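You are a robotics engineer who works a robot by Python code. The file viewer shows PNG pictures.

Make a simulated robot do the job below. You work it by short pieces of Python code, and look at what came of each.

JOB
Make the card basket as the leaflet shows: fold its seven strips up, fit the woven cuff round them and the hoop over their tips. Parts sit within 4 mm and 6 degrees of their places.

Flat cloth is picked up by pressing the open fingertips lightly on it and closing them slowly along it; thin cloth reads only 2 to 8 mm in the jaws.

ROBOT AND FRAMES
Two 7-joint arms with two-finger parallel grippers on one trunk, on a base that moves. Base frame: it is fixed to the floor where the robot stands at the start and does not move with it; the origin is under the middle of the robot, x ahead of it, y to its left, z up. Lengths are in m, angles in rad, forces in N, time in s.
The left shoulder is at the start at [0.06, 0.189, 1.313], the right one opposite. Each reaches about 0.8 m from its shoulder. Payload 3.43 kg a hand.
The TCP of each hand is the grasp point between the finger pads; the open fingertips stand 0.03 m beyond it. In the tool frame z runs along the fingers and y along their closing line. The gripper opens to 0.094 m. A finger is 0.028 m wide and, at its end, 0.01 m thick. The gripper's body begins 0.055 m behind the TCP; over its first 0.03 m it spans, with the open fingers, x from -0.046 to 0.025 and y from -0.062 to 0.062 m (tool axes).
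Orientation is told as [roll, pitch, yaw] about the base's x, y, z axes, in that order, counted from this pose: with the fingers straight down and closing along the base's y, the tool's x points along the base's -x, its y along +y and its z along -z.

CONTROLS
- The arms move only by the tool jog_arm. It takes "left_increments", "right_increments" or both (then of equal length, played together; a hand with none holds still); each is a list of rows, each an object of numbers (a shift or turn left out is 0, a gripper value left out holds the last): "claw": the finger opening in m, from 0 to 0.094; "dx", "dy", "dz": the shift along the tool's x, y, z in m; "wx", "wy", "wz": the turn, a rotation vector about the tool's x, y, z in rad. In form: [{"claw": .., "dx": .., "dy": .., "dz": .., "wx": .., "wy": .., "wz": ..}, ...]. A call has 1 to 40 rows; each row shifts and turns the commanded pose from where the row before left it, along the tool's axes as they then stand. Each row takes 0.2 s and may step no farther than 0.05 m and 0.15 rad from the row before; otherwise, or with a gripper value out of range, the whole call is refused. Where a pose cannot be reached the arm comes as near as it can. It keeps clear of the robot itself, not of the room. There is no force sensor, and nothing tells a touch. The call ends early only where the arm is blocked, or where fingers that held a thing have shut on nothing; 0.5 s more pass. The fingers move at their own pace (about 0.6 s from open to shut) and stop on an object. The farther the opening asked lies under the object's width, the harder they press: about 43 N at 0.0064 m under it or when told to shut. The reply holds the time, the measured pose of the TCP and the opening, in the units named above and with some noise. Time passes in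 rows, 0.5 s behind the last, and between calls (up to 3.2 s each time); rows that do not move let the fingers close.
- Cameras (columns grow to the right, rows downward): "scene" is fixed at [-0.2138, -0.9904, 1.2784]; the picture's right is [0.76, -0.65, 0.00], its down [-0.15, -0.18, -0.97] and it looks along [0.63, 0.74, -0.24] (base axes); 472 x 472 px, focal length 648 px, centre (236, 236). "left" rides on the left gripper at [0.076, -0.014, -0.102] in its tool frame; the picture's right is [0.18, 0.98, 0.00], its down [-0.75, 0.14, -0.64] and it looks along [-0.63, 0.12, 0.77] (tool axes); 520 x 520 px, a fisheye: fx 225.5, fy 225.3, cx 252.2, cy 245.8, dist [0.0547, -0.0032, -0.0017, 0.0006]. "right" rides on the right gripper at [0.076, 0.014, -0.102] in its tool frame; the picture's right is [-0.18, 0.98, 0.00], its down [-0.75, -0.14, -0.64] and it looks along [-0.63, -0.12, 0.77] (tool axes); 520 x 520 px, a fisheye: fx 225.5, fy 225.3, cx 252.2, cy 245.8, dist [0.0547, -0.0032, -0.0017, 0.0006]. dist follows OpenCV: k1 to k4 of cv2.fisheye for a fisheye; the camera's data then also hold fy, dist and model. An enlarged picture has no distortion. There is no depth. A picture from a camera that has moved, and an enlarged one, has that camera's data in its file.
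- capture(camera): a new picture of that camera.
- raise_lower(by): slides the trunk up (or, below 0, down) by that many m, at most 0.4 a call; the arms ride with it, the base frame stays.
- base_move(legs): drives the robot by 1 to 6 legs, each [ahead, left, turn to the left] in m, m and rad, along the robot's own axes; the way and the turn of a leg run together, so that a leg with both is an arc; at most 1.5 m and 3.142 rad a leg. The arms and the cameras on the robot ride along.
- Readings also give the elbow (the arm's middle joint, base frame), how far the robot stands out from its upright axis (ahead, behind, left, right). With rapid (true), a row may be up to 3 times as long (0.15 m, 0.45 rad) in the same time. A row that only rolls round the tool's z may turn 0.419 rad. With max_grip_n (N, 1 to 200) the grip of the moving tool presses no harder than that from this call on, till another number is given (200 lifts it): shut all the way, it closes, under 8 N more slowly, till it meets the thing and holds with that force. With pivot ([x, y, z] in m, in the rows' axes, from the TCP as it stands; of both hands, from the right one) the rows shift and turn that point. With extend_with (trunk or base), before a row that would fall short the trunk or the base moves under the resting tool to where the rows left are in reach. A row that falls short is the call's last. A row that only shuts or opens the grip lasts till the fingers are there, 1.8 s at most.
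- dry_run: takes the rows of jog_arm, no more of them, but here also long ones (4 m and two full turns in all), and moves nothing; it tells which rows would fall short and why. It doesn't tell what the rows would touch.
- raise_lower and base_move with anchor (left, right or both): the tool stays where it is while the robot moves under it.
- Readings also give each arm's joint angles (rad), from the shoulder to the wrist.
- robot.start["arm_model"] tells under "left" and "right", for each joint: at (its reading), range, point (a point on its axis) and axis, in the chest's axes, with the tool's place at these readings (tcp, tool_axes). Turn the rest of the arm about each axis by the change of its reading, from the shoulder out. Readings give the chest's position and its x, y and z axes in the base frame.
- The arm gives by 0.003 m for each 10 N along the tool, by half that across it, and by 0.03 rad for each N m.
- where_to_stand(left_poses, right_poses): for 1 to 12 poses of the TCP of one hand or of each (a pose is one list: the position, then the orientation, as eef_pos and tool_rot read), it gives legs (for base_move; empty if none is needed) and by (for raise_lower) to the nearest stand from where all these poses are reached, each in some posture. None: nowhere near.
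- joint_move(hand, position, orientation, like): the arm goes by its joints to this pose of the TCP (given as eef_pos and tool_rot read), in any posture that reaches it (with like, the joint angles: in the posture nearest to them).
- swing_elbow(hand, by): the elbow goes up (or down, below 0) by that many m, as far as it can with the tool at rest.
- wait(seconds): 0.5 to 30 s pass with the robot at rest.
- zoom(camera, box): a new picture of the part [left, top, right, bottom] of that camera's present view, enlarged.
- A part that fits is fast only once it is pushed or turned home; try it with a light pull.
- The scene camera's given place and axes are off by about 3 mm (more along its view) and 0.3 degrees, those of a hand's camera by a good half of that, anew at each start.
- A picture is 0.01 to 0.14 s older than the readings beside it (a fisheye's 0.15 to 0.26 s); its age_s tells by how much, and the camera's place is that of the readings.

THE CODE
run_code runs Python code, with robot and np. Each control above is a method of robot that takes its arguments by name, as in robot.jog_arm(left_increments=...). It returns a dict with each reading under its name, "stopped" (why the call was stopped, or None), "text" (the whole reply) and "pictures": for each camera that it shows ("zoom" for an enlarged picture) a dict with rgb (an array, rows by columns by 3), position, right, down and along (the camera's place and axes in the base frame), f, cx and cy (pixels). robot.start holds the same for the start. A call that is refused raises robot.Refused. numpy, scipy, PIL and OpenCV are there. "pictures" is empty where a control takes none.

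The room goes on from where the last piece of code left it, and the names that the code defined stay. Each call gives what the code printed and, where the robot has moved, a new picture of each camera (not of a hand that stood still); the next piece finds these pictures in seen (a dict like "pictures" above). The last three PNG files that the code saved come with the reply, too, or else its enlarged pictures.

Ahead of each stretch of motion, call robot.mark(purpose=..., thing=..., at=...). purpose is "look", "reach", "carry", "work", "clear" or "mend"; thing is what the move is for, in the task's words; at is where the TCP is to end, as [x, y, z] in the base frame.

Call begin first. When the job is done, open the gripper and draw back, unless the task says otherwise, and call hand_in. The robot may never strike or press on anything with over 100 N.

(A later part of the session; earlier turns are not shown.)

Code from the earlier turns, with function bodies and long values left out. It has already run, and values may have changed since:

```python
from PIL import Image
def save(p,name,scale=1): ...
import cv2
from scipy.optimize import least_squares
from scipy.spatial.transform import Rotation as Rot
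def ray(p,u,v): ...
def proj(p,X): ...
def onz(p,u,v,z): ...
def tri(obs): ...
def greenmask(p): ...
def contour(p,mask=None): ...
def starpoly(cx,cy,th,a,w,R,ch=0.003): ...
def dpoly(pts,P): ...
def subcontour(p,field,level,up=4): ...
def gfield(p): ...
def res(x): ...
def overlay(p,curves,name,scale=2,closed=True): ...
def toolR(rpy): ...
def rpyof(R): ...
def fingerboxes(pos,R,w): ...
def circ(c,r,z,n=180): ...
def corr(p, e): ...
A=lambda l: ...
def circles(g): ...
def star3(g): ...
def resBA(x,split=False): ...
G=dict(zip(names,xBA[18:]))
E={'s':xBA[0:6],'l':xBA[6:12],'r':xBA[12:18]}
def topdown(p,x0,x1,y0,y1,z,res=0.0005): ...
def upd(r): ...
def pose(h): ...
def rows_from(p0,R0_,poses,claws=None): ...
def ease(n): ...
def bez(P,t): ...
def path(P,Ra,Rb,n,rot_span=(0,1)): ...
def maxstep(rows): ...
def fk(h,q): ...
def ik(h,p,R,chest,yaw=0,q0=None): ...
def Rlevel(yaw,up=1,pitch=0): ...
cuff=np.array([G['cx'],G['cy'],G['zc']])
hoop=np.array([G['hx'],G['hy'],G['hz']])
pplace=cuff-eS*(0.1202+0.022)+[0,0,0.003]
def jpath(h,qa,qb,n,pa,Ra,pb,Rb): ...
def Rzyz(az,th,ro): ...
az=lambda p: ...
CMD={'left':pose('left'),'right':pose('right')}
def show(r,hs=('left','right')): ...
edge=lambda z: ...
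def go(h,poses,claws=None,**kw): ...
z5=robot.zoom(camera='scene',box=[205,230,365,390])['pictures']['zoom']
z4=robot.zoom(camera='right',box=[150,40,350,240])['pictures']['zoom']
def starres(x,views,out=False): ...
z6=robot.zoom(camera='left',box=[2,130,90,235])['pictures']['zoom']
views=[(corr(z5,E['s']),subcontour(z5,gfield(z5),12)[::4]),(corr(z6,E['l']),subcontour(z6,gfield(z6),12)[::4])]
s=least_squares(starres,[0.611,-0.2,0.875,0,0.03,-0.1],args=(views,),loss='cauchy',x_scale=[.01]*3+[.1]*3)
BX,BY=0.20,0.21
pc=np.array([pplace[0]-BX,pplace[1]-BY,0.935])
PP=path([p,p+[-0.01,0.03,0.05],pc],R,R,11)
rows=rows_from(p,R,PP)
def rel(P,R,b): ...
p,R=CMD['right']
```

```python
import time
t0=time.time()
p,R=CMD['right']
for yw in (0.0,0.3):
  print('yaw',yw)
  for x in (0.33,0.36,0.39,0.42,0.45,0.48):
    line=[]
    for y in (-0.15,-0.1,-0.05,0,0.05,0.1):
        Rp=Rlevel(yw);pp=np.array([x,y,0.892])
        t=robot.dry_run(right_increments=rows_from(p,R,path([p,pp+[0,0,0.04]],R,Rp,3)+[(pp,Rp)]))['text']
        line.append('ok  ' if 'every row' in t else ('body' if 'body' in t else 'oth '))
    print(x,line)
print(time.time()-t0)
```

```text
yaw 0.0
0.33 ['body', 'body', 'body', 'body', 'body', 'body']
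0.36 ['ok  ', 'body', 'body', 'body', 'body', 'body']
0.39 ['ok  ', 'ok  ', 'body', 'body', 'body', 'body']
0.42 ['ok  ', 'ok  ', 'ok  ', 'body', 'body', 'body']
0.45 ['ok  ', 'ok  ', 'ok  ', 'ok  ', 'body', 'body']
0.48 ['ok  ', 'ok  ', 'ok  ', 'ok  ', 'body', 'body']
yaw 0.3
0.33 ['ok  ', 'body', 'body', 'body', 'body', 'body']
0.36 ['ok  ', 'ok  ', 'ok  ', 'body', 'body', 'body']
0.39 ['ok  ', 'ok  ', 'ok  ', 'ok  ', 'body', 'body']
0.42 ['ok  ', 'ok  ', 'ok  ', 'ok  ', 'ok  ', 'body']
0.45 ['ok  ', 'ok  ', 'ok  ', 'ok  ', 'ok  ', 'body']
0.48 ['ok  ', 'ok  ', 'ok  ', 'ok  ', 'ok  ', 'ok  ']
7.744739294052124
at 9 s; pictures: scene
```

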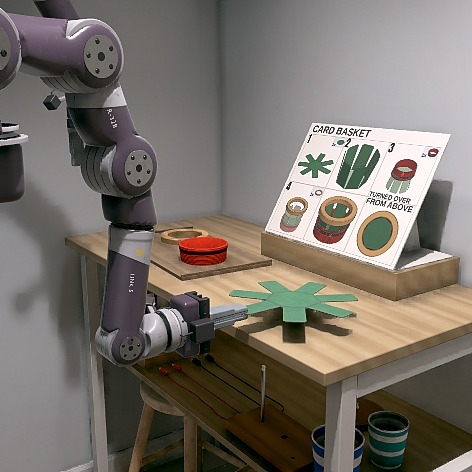

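```python
b=(0.16,0.31,-0.38);yw=0.0
e_=np.array([np.cos(yw),np.sin(yw),0]);Rp=Rlevel(yw);pp=cuff-e_*0.1415+[0,0,0.002]
p,R=CMD['right']
L=[rel(pp+[0,0,0.04],Rp,b),rel(pp,Rp,b),rel(pp-e_*0.025+[0,-0.01,0],Rp,b),rel(pp+[-0.01,0.015,0],Rp,b)]
PP=path([p,p+[-0.01,0.04,0.05],L[0][0]],R,L[0][1],12)
t=robot.dry_run(right_increments=rows_from(p,R,PP+L[1:]))['text'];print(t)
ch=[b[0]+.003,b[1],1.313]
print('  Lpress',*ik('left',cuff+[0,0,-0.015],toolR([0,0,-0.38]),ch,b[2]))
print('  Lhoop',*ik('left',hoop+[0,0,0.018],toolR([0,0,-0.1]),ch,b[2]))
if 'every row' in t:
    robot.mark(purpose='carry',thing='card blank',at=[float(v) for v in pp])
    r=go('right',PP)
    th=b[2];V=np.array([[np.sin(th)/th,-(1-np.cos(th))/th],[(1-np.cos(th))/th,np.sin(th)/th]]);leg=np.linalg.solve(V,b[:2])
    if r['stopped'] is None:
        r=upd(robot.base_move(legs=[[float(leg[0]),float(leg[1]),th]]));print(r['text'])
```

```text
right hand would fall short: row 15 (row 15: the arm would meet the robot's body; short by 0.016 m and 0.0 rad; the last pose is in reach with the trunk moved by -0.1 m; with extend_with the robot looks for a place from which the rows are in reach)
  Lpress [-0.1583  1.5567  0.0297  0.9317 -0.0001  0.625   0.1584] 1.4249791341784007e-05
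  Lhoop [ 0.2549  1.6404 -0.0343  0.7986 -0.0011  0.7381  0.026 ] 2.16065079593949e-05
at 9 s; pictures: scene
```

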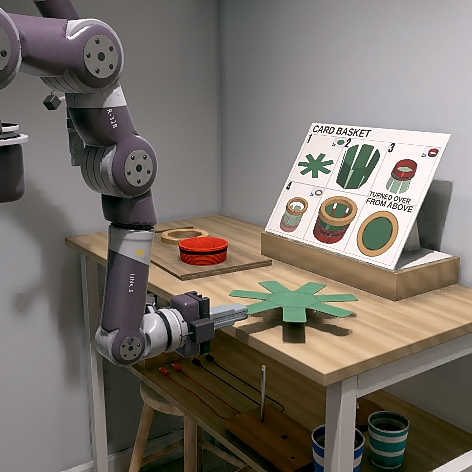

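```python
b=(0.155,0.33,-0.42);yw=0.02
e_=np.array([np.cos(yw),np.sin(yw),0]);Rp=Rlevel(yw);pp=cuff-e_*0.1415+[0,0,0.002]
p,R=CMD['right']
L=[rel(pp+[0,0,0.04],Rp,b),rel(pp,Rp,b),rel(pp-e_*0.025+[0,-0.01,0],Rp,b),rel(pp+[-0.01,0.015,0],Rp,b)]
PP=path([p,p+[-0.01,0.04,0.05],L[0][0]],R,L[0][1],12)
t=robot.dry_run(right_increments=rows_from(p,R,PP+L[1:]))['text'];print(t)
ch=[b[0]+.003,b[1],1.313]
print('  Lpress',*ik('left',cuff+[0,0,-0.015],toolR([0,0,-0.38]),ch,b[2]))
print('  Lhoop',*ik('left',hoop+[0,0,0.018],toolR([0,0,-0.1]),ch,b[2]))
if 'every row' in t:
    robot.mark(purpose='carry',thing='card blank',at=[float(v) for v in pp])
    r=go('right',PP)
    th=b[2];V=np.array([[np.sin(th)/th,-(1-np.cos(th))/th],[(1-np.cos(th))/th,np.sin(th)/th]]);leg=np.linalg.solve(V,b[:2])
    if r['stopped'] is None:
        r=upd(robot.base_move(legs=[[float(leg[0]),float(leg[1]),th]]));print(r['text'])
```

```text
every row is in reach
  Lpress [-0.1445  1.5906  0.0067  0.8832 -0.0001  0.6625  0.1846] 1.6530966346108503e-05
  Lhoop [ 0.2664  1.6468 -0.0382  0.7893 -0.0011  0.7449  0.0544] 2.230790948251888e-05
stopped: None t 12.4
right [0.4364, 0.057, 0.9324] [1.572, -0.001, -1.131] 0.0003 [-0.693, 1.381, 0.988, 0.887, 0.255, -1.682, 1.599]
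chest [0.0026, 0.0014, 1.3133] [-0.0007, 0.0039, 0.0]
cmd [0.4377 0.0567 0.932 ] [ 1.5708 -0.     -1.1308]
clock: 15.2
left_eef_pos: [0.7029, 0.3958, 1.1157]
left_tool_rot: [-0.003, 0.001, -0.427]
left_gripper_width: 0.094
left_joint angles: [0.229, 0.646, 0.166, 1.717, 0.0, 0.613, -0.229]
left_elbow: [0.5205, 0.4297, 1.5238]
right_eef_pos: [0.5802, 0.2028, 0.932]
right_tool_rot: [1.57, -0.003, -1.56]
right_gripper_width: 0.0003
right_joint angles: [-0.693, 1.381, 0.988, 0.885, 0.255, -1.682, 1.599]
right_elbow: [0.3668, 0.1986, 1.2068]
trunk travel left (down, up): [-0.885, 0.105]
robot x, y, heading: [0.1582, 0.3307, -0.431]
stands out: [0.52, 0.245, 0.348, 0.279]
chest position: [0.1603, 0.3321, 1.3131]
chest axes: [[0.9098, -0.4151, -0.002], [0.4151, 0.9098, -0.0019], [0.0026, 0.0009, 1.0]]
at 15 s; pictures: scene, right, left
```

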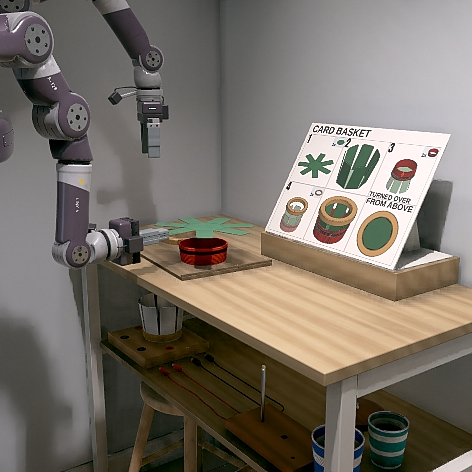

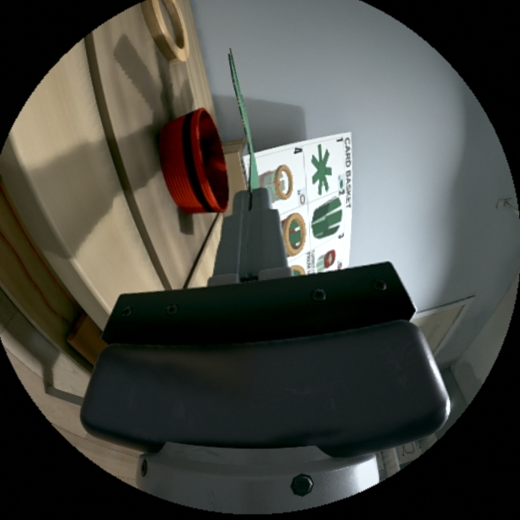

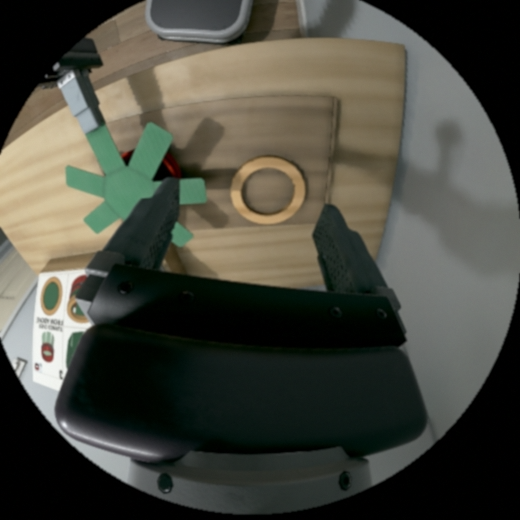

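```python
CMD={'left':pose('left'),'right':pose('right')}
ys=robot.zoom(camera='scene',box=[145,180,265,300])['pictures']['zoom']
yl=robot.zoom(camera='left',box=[60,110,210,255])['pictures']['zoom']
yr=robot.zoom(camera='right',box=[130,90,270,230])['pictures']['zoom']
yh=robot.zoom(camera='left',box=[222,145,314,237])['pictures']['zoom']
def fitstar(pics,x0):
    views=[(corr(p,E[c]),subcontour(p,gfield(p),12)[::3]) for c,p in pics]
    s=least_squares(starres,x0,args=(views,),loss='soft_l1',x_scale=[.01]*3+[.1]*3)
    s=least_squares(starres,s.x,args=(views,),loss='cauchy',x_scale=[.01]*3+[.1]*3);print('star',s.x,np.median(s.fun));return s.x
xs=fitstar([('s',ys),('l',yl)],[0.722,0.204,0.93,0,0.027,0.01])
C=circles(G);cs=[C['cto'],C['cbo'],starres(xs,None,True),C['hto']]
overlay(corr(ys,E['s']),cs,'a.png');overlay(corr(yl,E['l']),cs,'b.png');overlay(corr(yr,E['r']),cs,'c.png')
```

```text
star [ 0.721   0.201   0.9309 -0.0021  0.0318  0.0066] 0.3745878039587749
at 15 s; pictures: a.png, b.png, c.png
```

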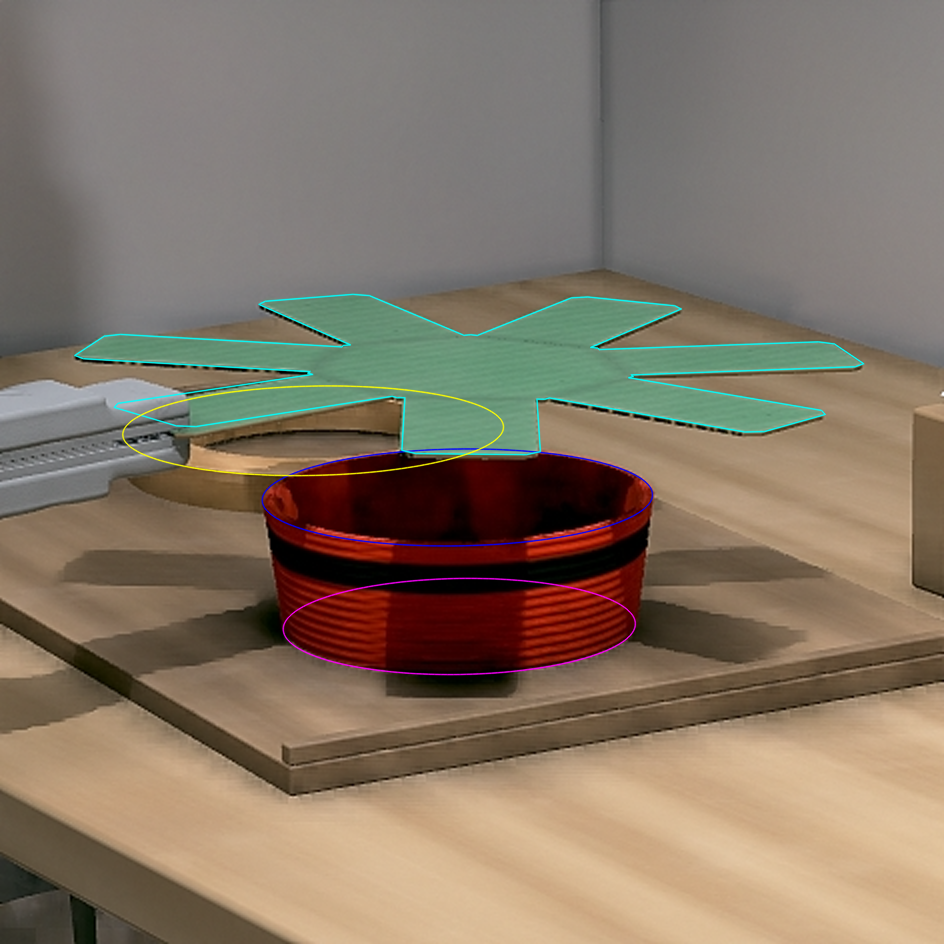

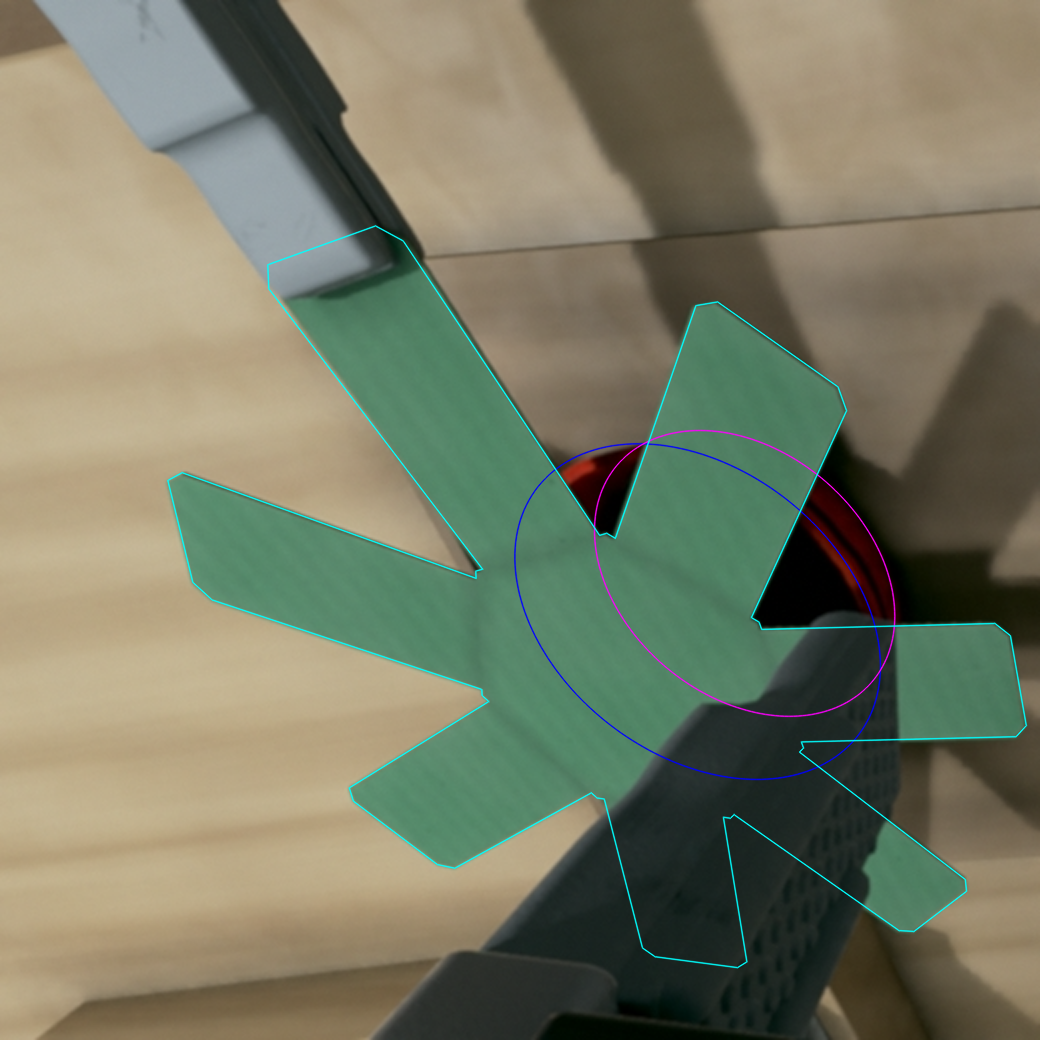

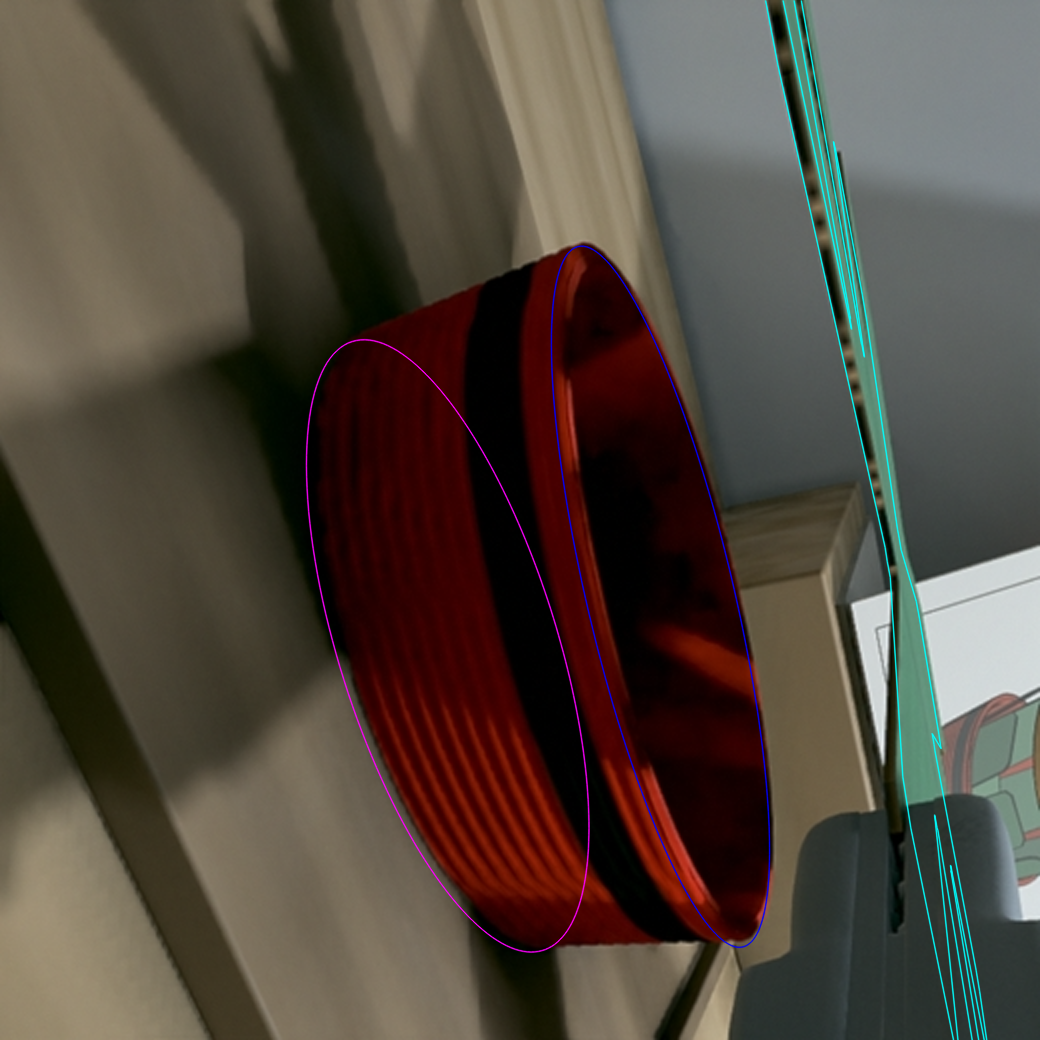

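```python
p,R=CMD['right']
tgt=p+[-0.0015,0.005,-0.0378]
robot.mark(purpose='carry',thing='card blank',at=[float(v) for v in tgt])
r=go('right',path([p,tgt+[0,0,0.018],tgt],R,R,6))
p,R=CMD['left'];RL=toolR([0,0,-0.427]);tl=np.array([cuff[0],cuff[1],1.02])
PP=path([p,tl+[0,0,0.06],tl],R,RL,10)
t=robot.dry_run(left_increments=rows_from(p,R,PP+[(tl+[0,0,-0.1],RL),(tl+[0,0,-0.15],RL)]))['text'];print(t)
if 'every row' in t:
    robot.mark(purpose='reach',thing='base of the card blank',at=[float(cuff[0]),float(cuff[1]),0.922])
    r=go('left',PP,[0.04]+[None]*9)
ys=robot.zoom(camera='scene',box=[145,190,265,310])['pictures']['zoom']
yl=robot.zoom(camera='left',box=[125,50,385,300])['pictures']['zoom']
yr=robot.zoom(camera='right',box=[150,80,290,220])['pictures']['zoom']
xs=fitstar([('s',ys),('l',yl)],[0.7195,0.206,0.893,0,0.027,0.01])
C=circles(G);cs=[C['cto'],C['cti'],starres(xs,None,True)]
overlay(corr(ys,E['s']),cs,'a.png');overlay(corr(yl,E['l']),cs,'b.png');overlay(corr(yr,E['r']),cs[:1],'c.png')
```

```text
stopped: None t 16.9
right [0.5751, 0.2059, 0.8939] [1.574, -0.003, -1.561] 0.0003 [-0.714, 1.576, 0.892, 0.747, 0.276, -1.644, 1.59]
chest [0.1598, 0.3301, 1.3124] [0.1581, 0.3306, -0.431]
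cmd [0.5787 0.2078 0.8942] [ 1.57  -0.003 -1.56 ]
every row is in reach
stopped: None t 19.8
left [0.7177, 0.205, 1.0209] [-0.003, 0.002, -0.427] 0.0399 [-0.138, 1.103, 0.101, 1.225, 0.003, 0.712, 0.136]
chest [0.1593, 0.3312, 1.3139] [0.1581, 0.3306, -0.431]
cmd [0.7192 0.2061 1.02  ] [ 0.     0.    -0.427]
star [ 0.7151  0.2053  0.8936 -0.0021  0.0227  0.0047] 0.6902412589707612
at 20 s; pictures: scene, right, left, a.png, b.png, c.png
```

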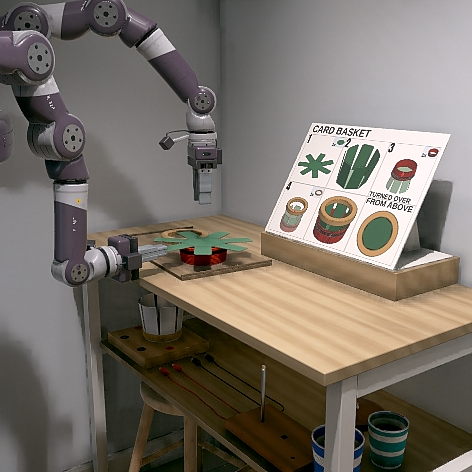

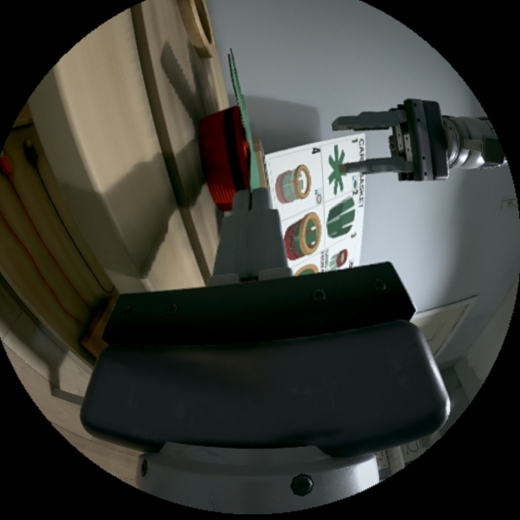

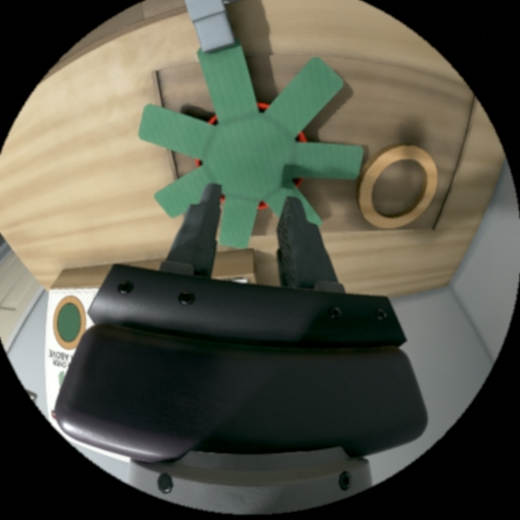

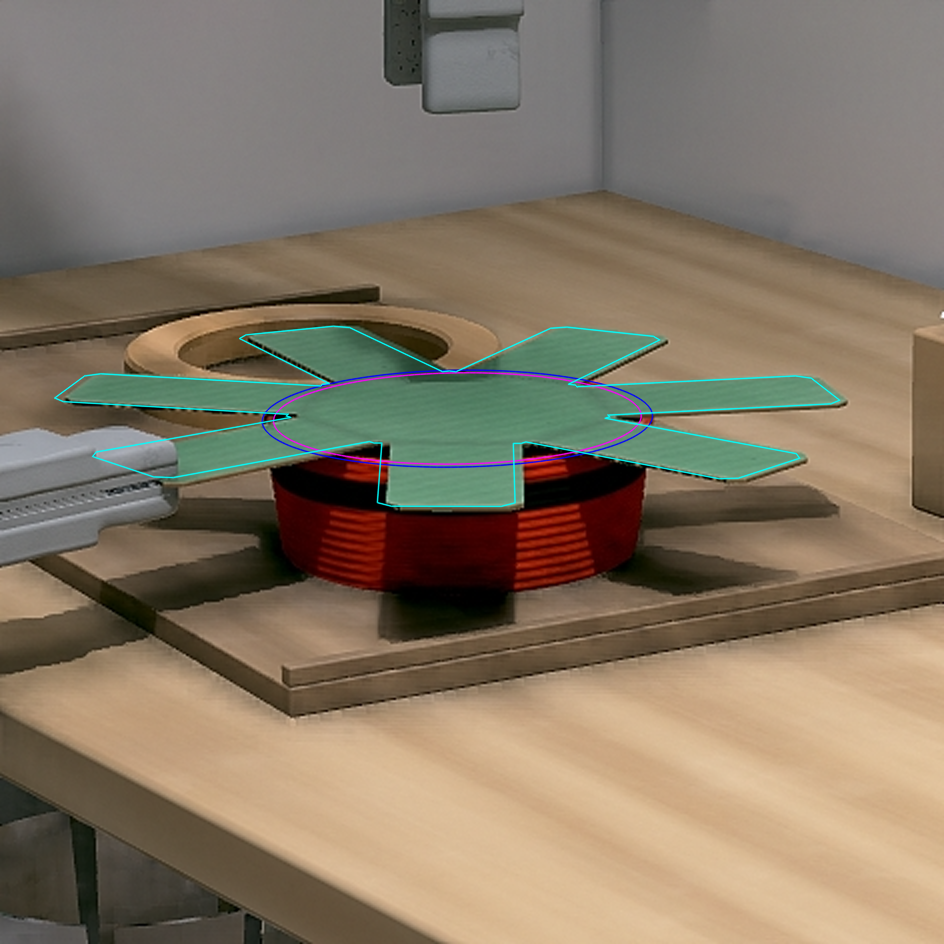

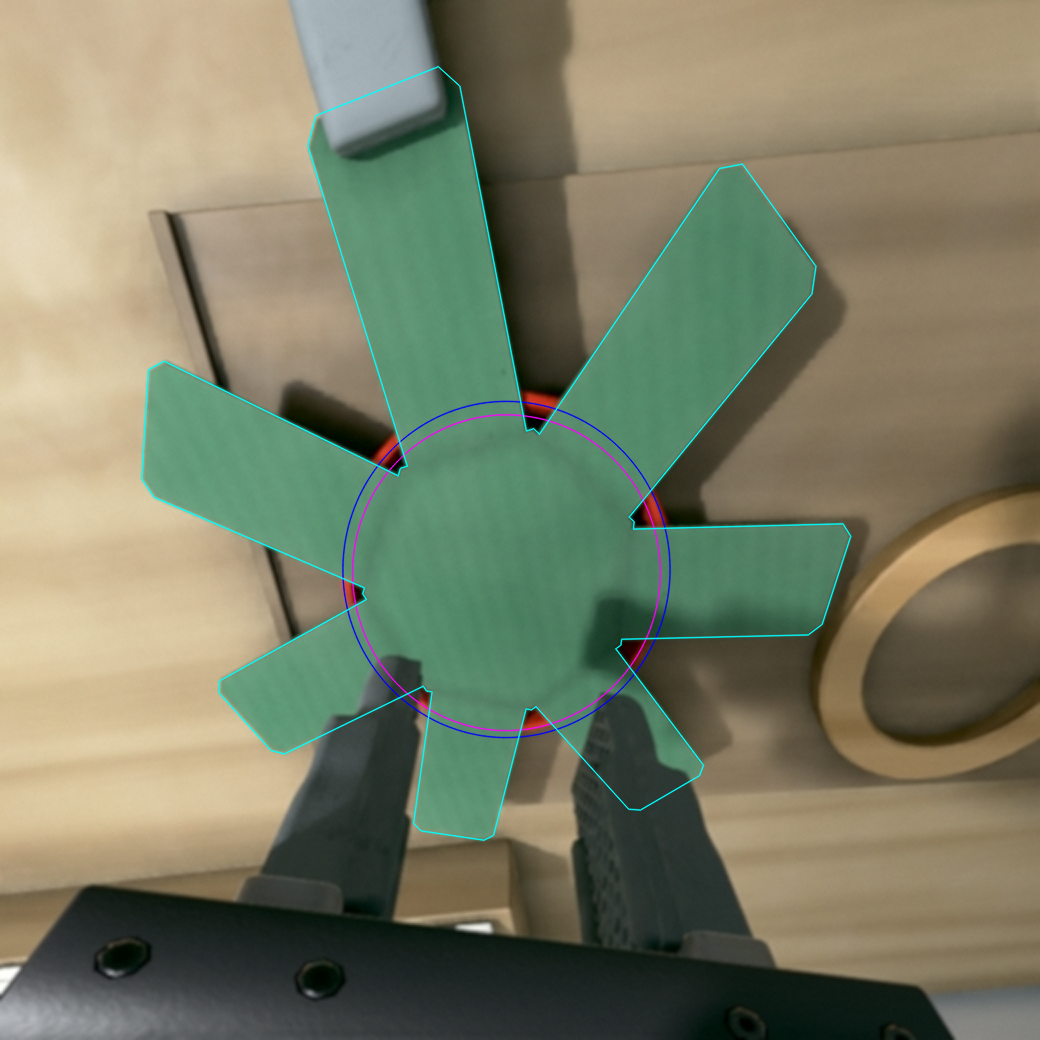

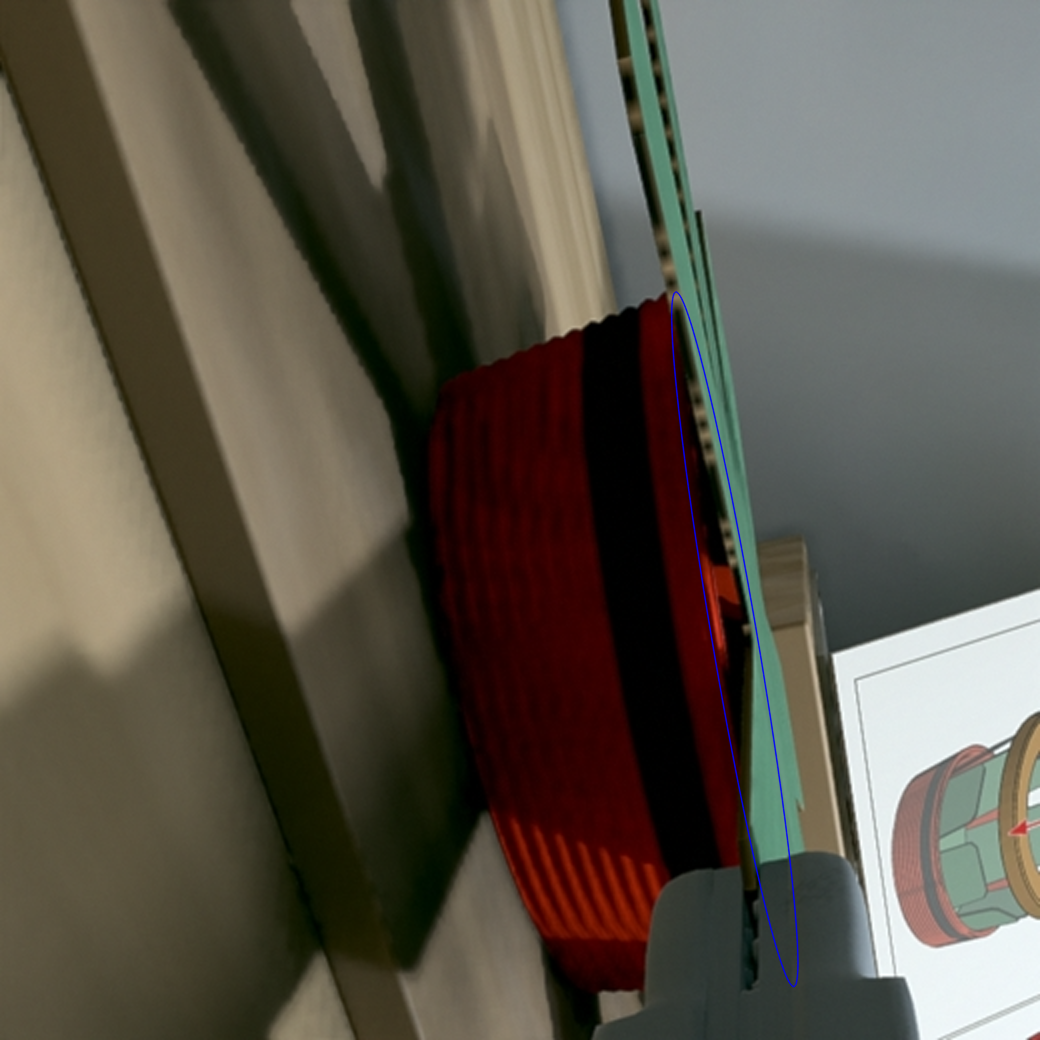

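```python
yl2=robot.zoom(camera='left',box=[190,95,315,220])['pictures']['zoom']
pl=corr(yl2,E['l'])
def sample(p,X):
    uv=proj(p,X)-0.5;uv=uv.reshape(-1,1,2).astype(np.float32)
    return cv2.remap(np.ascontiguousarray(p['rgb']).astype(np.float32),uv[...,0],uv[...,1],cv2.INTER_LINEAR).reshape(*X.shape[:-1],3)
views=[(corr(yl,E['l']),subcontour(yl,gfield(yl),12)[::3])]
s=least_squares(lambda x:starres(np.r_[x[:2],0.8936,x[2:]],views),np.r_[xs[:2],xs[3:]],loss='cauchy',x_scale=[.01]*2+[.1]*3);print(s.x)
cb=s.x[:2];pts=[]
for k in range(7):
    a=np.pi+s.x[4]+(k+0.5)*2*np.pi/7;rr=np.arange(0.046,0.068,0.0002)
    X=np.c_[cb[0]+rr*np.cos(a),cb[1]+rr*np.sin(a),np.full(len(rr),0.8905)];c=sample(pl,X);red=c[:,0]-1.6*c[:,1]
    w=np.clip(red-0.6*red.max(),0,None);rc=(w*rr).sum()/w.sum();print(round(np.degrees(a)%360),round(rc,4),rr[w>0][[0,-1]]);pts.append(cb+rc*np.array([np.cos(a),np.sin(a)]))
pts=np.array(pts);s2=least_squares(lambda x:np.linalg.norm(pts-x[:2],axis=1)-x[2],[*cb,0.058]);print(s2.x,'cuff-blank',s2.x[:2]-cb,s2.fun)
save(yl2,'a.png',2)
views=[(corr(ys,E['s']),subcontour(ys,gfield(ys),12)[::3])]
s3=least_squares(lambda x:starres(np.r_[x[:2],0.8932,x[2:]],views),np.r_[xs[:2],xs[3:]],loss='cauchy',x_scale=[.01]*2+[.1]*3);print(s3.x,(cuff[:2]-s3.x[:2])@[0.789,-0.615])
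```

```text
[ 0.7149  0.2054 -0.0009  0.0206  0.0053]
206 0.0562 [0.0546 0.0574]
257 0.0564 [0.0546 0.0576]
309 0.0531 [0.052  0.0544]
0 0.0579 [0.054  0.0602]
52 0.0585 [0.056  0.0602]
103 0.0574 [0.0546 0.0594]
155 0.0567 [0.0548 0.0582]
[0.715  0.207  0.0566] cuff-blank [0.0001 0.0015] [ 0.0004  0.0013 -0.0023  0.0012  0.0006 -0.0007 -0.0004]
[ 0.7181  0.2049 -0.0017  0.0216  0.0036] 9.964882429224764e-05
at 20 s; pictures: a.png
```

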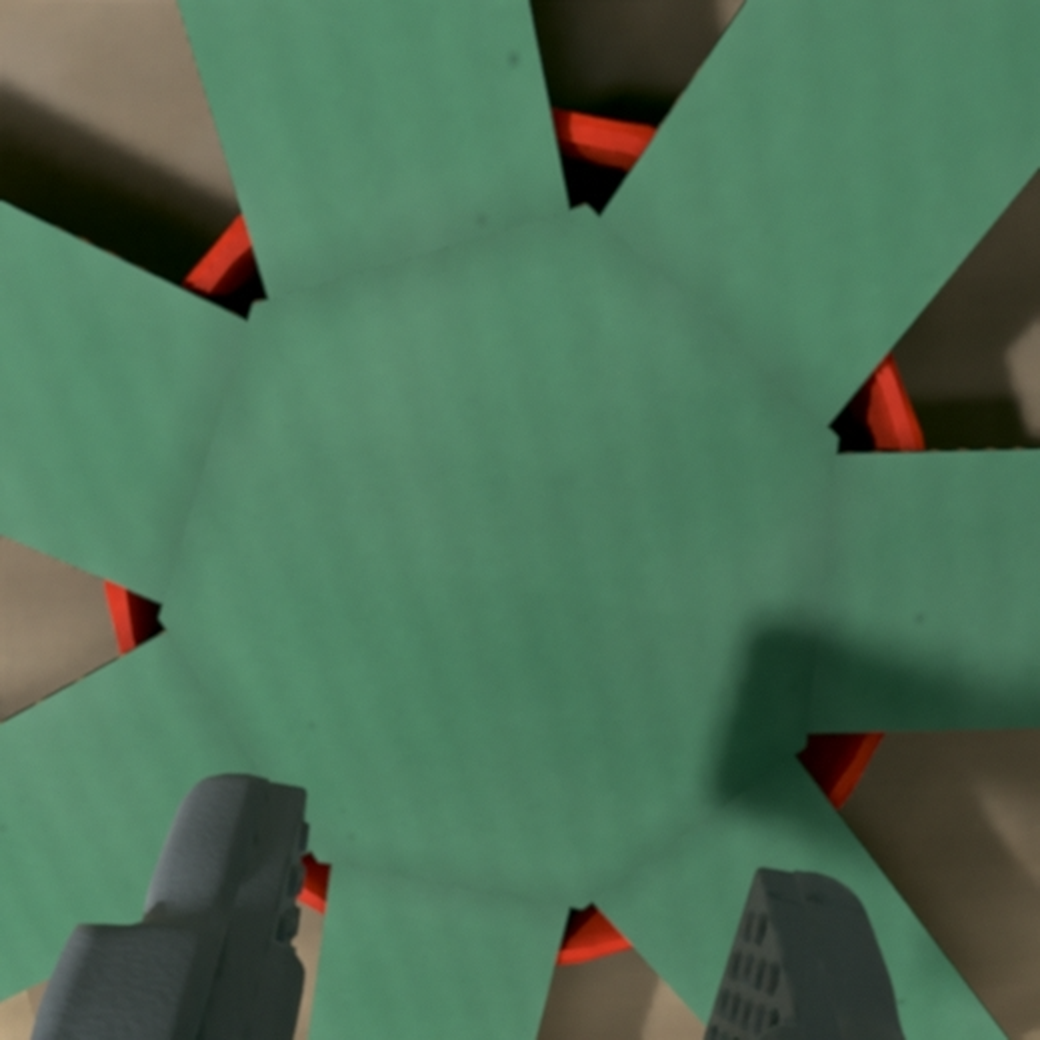

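```python
p,R=CMD['right']
tgt=p+[0.0012,0.001,-0.0022]
back=path([tgt,tgt+[-0.03,0,0],tgt+[-0.032,-0.035,0.01]],R,R,6)
t=robot.dry_run(right_increments=rows_from(p,R,[(tgt,R)]+back))['text'];print(t)
robot.mark(purpose='carry',thing='card blank',at=[float(v) for v in tgt])
r=go('right',[(p+[0.0012,0.001,-0.0008],R),(tgt,R)])
robot.mark(purpose='clear',thing='card blank',at=[float(v) for v in back[-1][0]])
r=go('right',[(tgt,R)]+back,[0.018]+[None]*6)
yl=robot.zoom(camera='left',box=[125,50,385,300])['pictures']['zoom']
yl2=robot.zoom(camera='left',box=[190,95,315,220])['pictures']['zoom']
def conc():
    pl=corr(yl2,E['l']);views=[(corr(yl,E['l']),subcontour(yl,gfield(yl),12)[::3])]
    s=least_squares(lambda x:starres(np.r_[x[:2],0.892,x[2:]],views),np.r_[xs[:2],xs[3:]],loss='cauchy',x_scale=[.01]*2+[.1]*3);print(s.x)
    cb=s.x[:2]
    for k in range(7):
        a=np.pi+s.x[4]+(k+0.5)*2*np.pi/7;rr=np.arange(0.046,0.068,0.0002)
        X=np.c_[cb[0]+rr*np.cos(a),cb[1]+rr*np.sin(a),np.full(len(rr),0.8905)];c=sample(pl,X);red=c[:,0]-1.6*c[:,1]
        w=np.clip(red-0.6*red.max(),0,None);print(round(np.degrees(a)%360),rr[w>0][[0,-1]])
conc();print(yl['position'],pose('left')[0])
yr=robot.zoom(camera='right',box=[160,30,440,240])['pictures']['zoom']
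ys=robot.zoom(camera='scene',box=[140,160,270,290])['pictures']['zoom']
fb=fingerboxes(*CMD['left'],0.04)
overlay(corr(yr,E['r']),[C['cto'],C['cbo'],*fb],'c.png');overlay(corr(ys,E['s']),[C['cto'],C['cbo'],*fb],'b.png');overlay(corr(yl,E['l']),[C['cto'],*fb],'a.png')
```

```text
every row is in reach
stopped: None t 20.5
right [0.5766, 0.2076, 0.8929] [1.573, -0.001, -1.562] 0.0003 [-0.717, 1.583, 0.885, 0.738, 0.278, -1.637, 1.588]
chest [0.1593, 0.3313, 1.3139] [0.1581, 0.3306, -0.431]
cmd [0.5799 0.2088 0.892 ] [ 1.57  -0.003 -1.56 ]
stopped: None t 23.3
right [0.5429, 0.1713, 0.9012] [1.573, -0.001, -1.562] 0.018 [-0.599, 1.51, 1.0, 0.82, 0.162, -1.761, 1.6]
chest [0.1593, 0.331, 1.3139] [0.1581, 0.3306, -0.431]
cmd [0.5479 0.1738 0.902 ] [ 1.57  -0.003 -1.56 ]
[ 0.7178  0.2061 -0.0011 -0.011   0.0066]
206 [0.0566 0.0598]
258 [0.0554 0.0588]
309 [0.0528 0.0578]
0 [0.0522 0.0576]
52 [0.0534 0.058 ]
103 [0.0538 0.0588]
155 [0.0558 0.0596]
[0.6425 0.2243 1.1223] [0.7176 0.2045 1.0207]
at 23 s; pictures: scene, right, c.png, b.png, a.png
```

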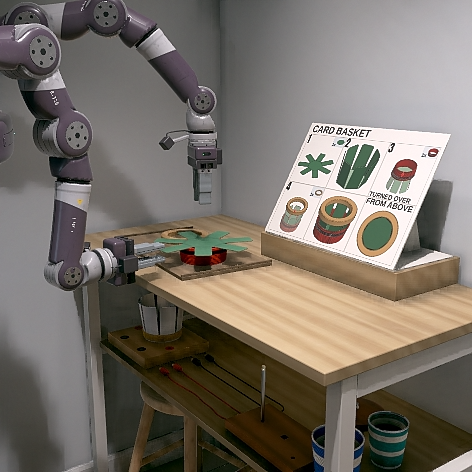

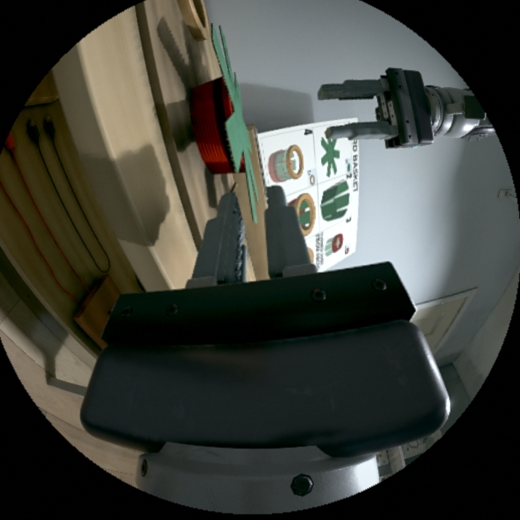

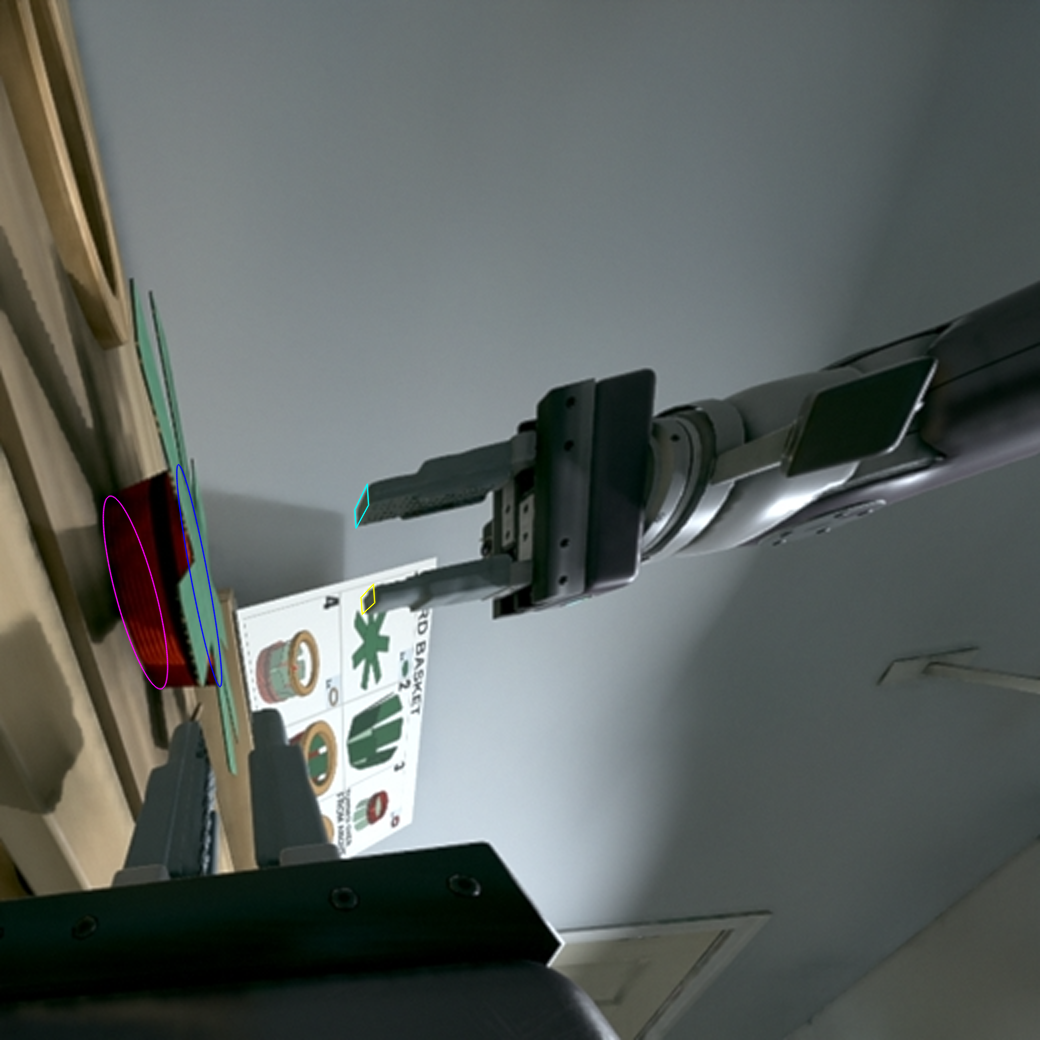

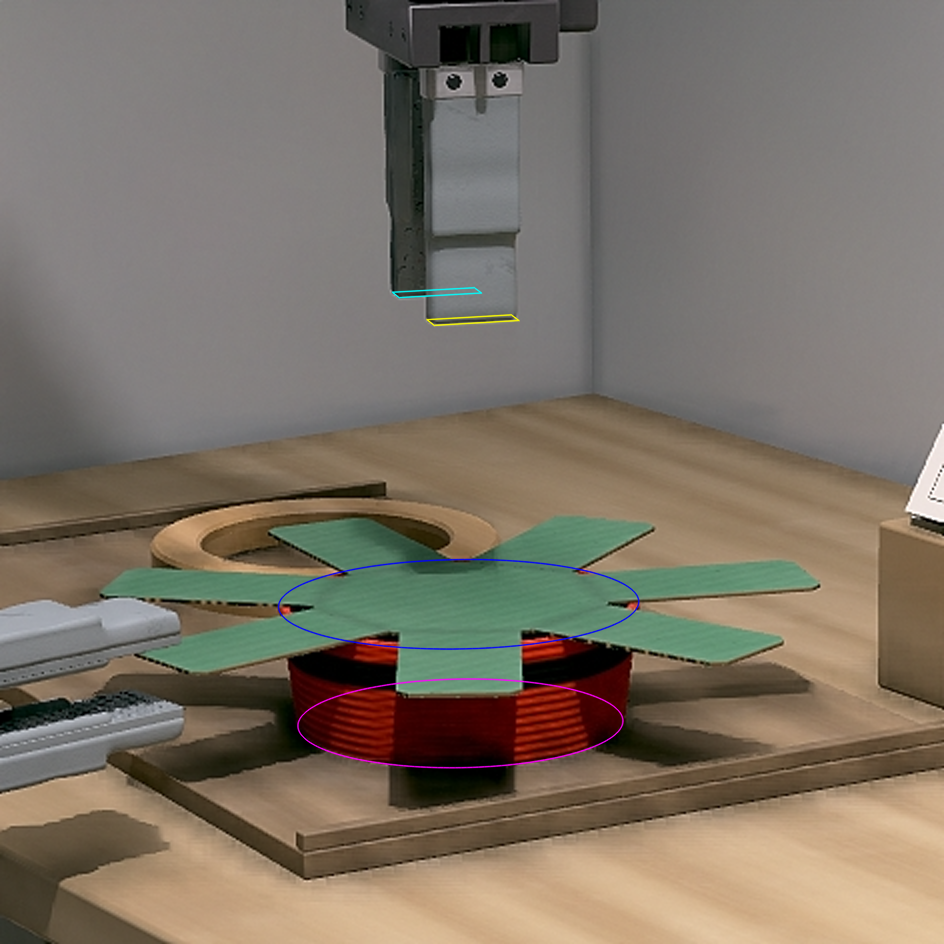

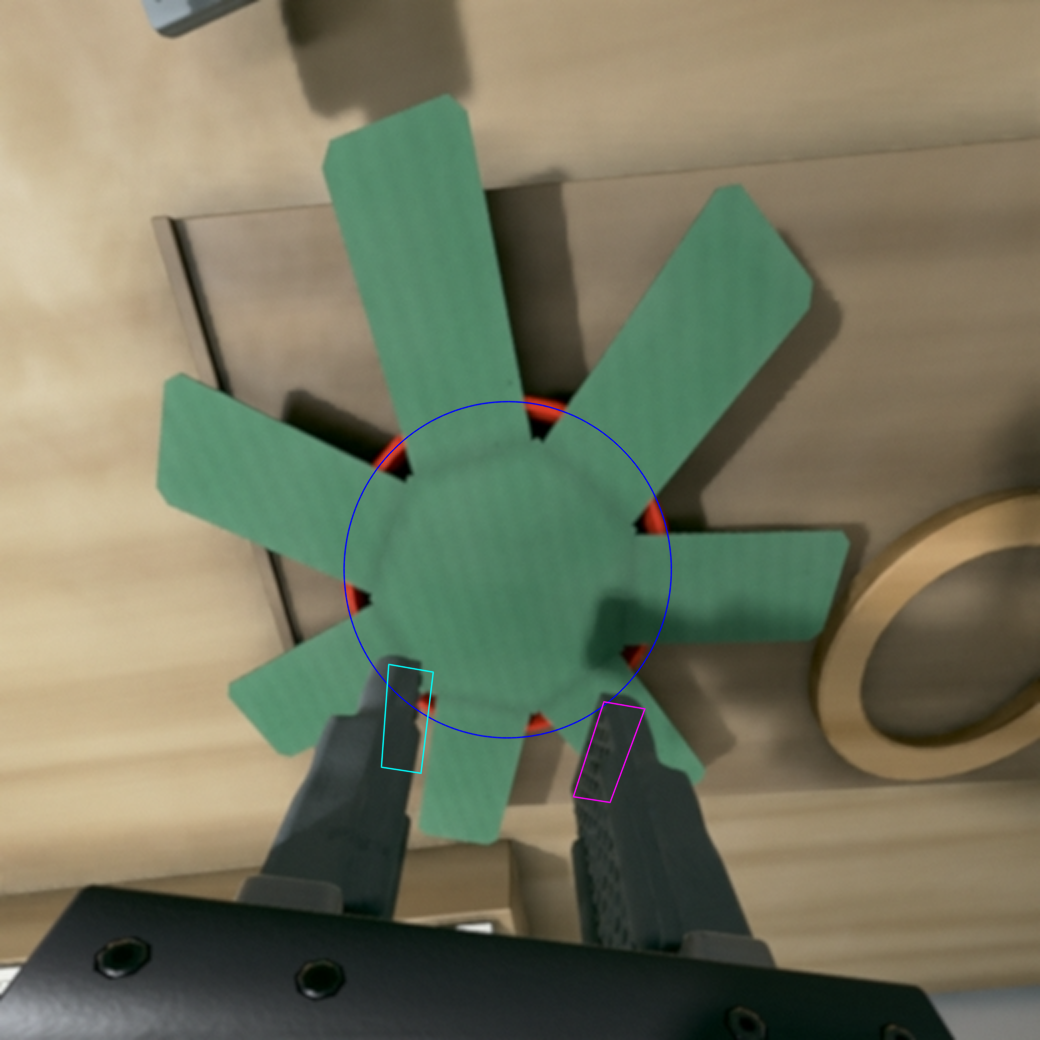

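```python
p,R=CMD['left'];pc_=np.array([0.7195,0.2063,0.924])
robot.mark(purpose='reach',thing='base of the card blank',at=[float(v) for v in pc_])
r=go('left',path([p,pc_],R,R,6))
robot.mark(purpose='work',thing='seven strips, folded up by pressing the base into the cuff',at=[0.7195,0.2063,0.880])
r=go('left',[(pc_-[0,0,0.0025*i],R) for i in range(1,9)])
def looks(zb=None):
    global yl,yr,ys
    yl=robot.zoom(camera='left',box=[95,40,415,330])['pictures']['zoom']
    yr=robot.zoom(camera='right',box=[180,62,300,182])['pictures']['zoom']
    ys=robot.zoom(camera='scene',box=[155,180,255,280])['pictures']['zoom']
    save(yl,'a.png',2);Image.fromarray(np.rot90(yr['rgb']).astype(np.uint8)).resize((1040,1040),Image.LANCZOS).save('b.png');save(ys,'c.png',2)
looks()
```

```text
stopped: None t 25.0
left [0.7167, 0.2075, 0.9255] [-0.003, 0.002, -0.427] 0.0399 [-0.134, 1.354, 0.115, 1.038, 0.003, 0.635, 0.133]
chest [0.1594, 0.3311, 1.3139] [0.1581, 0.3306, -0.431]
cmd [0.7195 0.2063 0.924 ] [ 0.     0.    -0.427]
stopped: None t 27.1
left [0.7185, 0.2048, 0.9081] [-0.005, -0.001, -0.427] 0.0399 [-0.138, 1.415, 0.105, 0.983, 0.005, 0.637, 0.134]
chest [0.1593, 0.3298, 1.3133] [0.1582, 0.3306, -0.431]
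cmd [0.7195 0.2063 0.904 ] [ 0.     0.    -0.427]
at 27 s; pictures: scene, left, a.png, b.png, c.png
```

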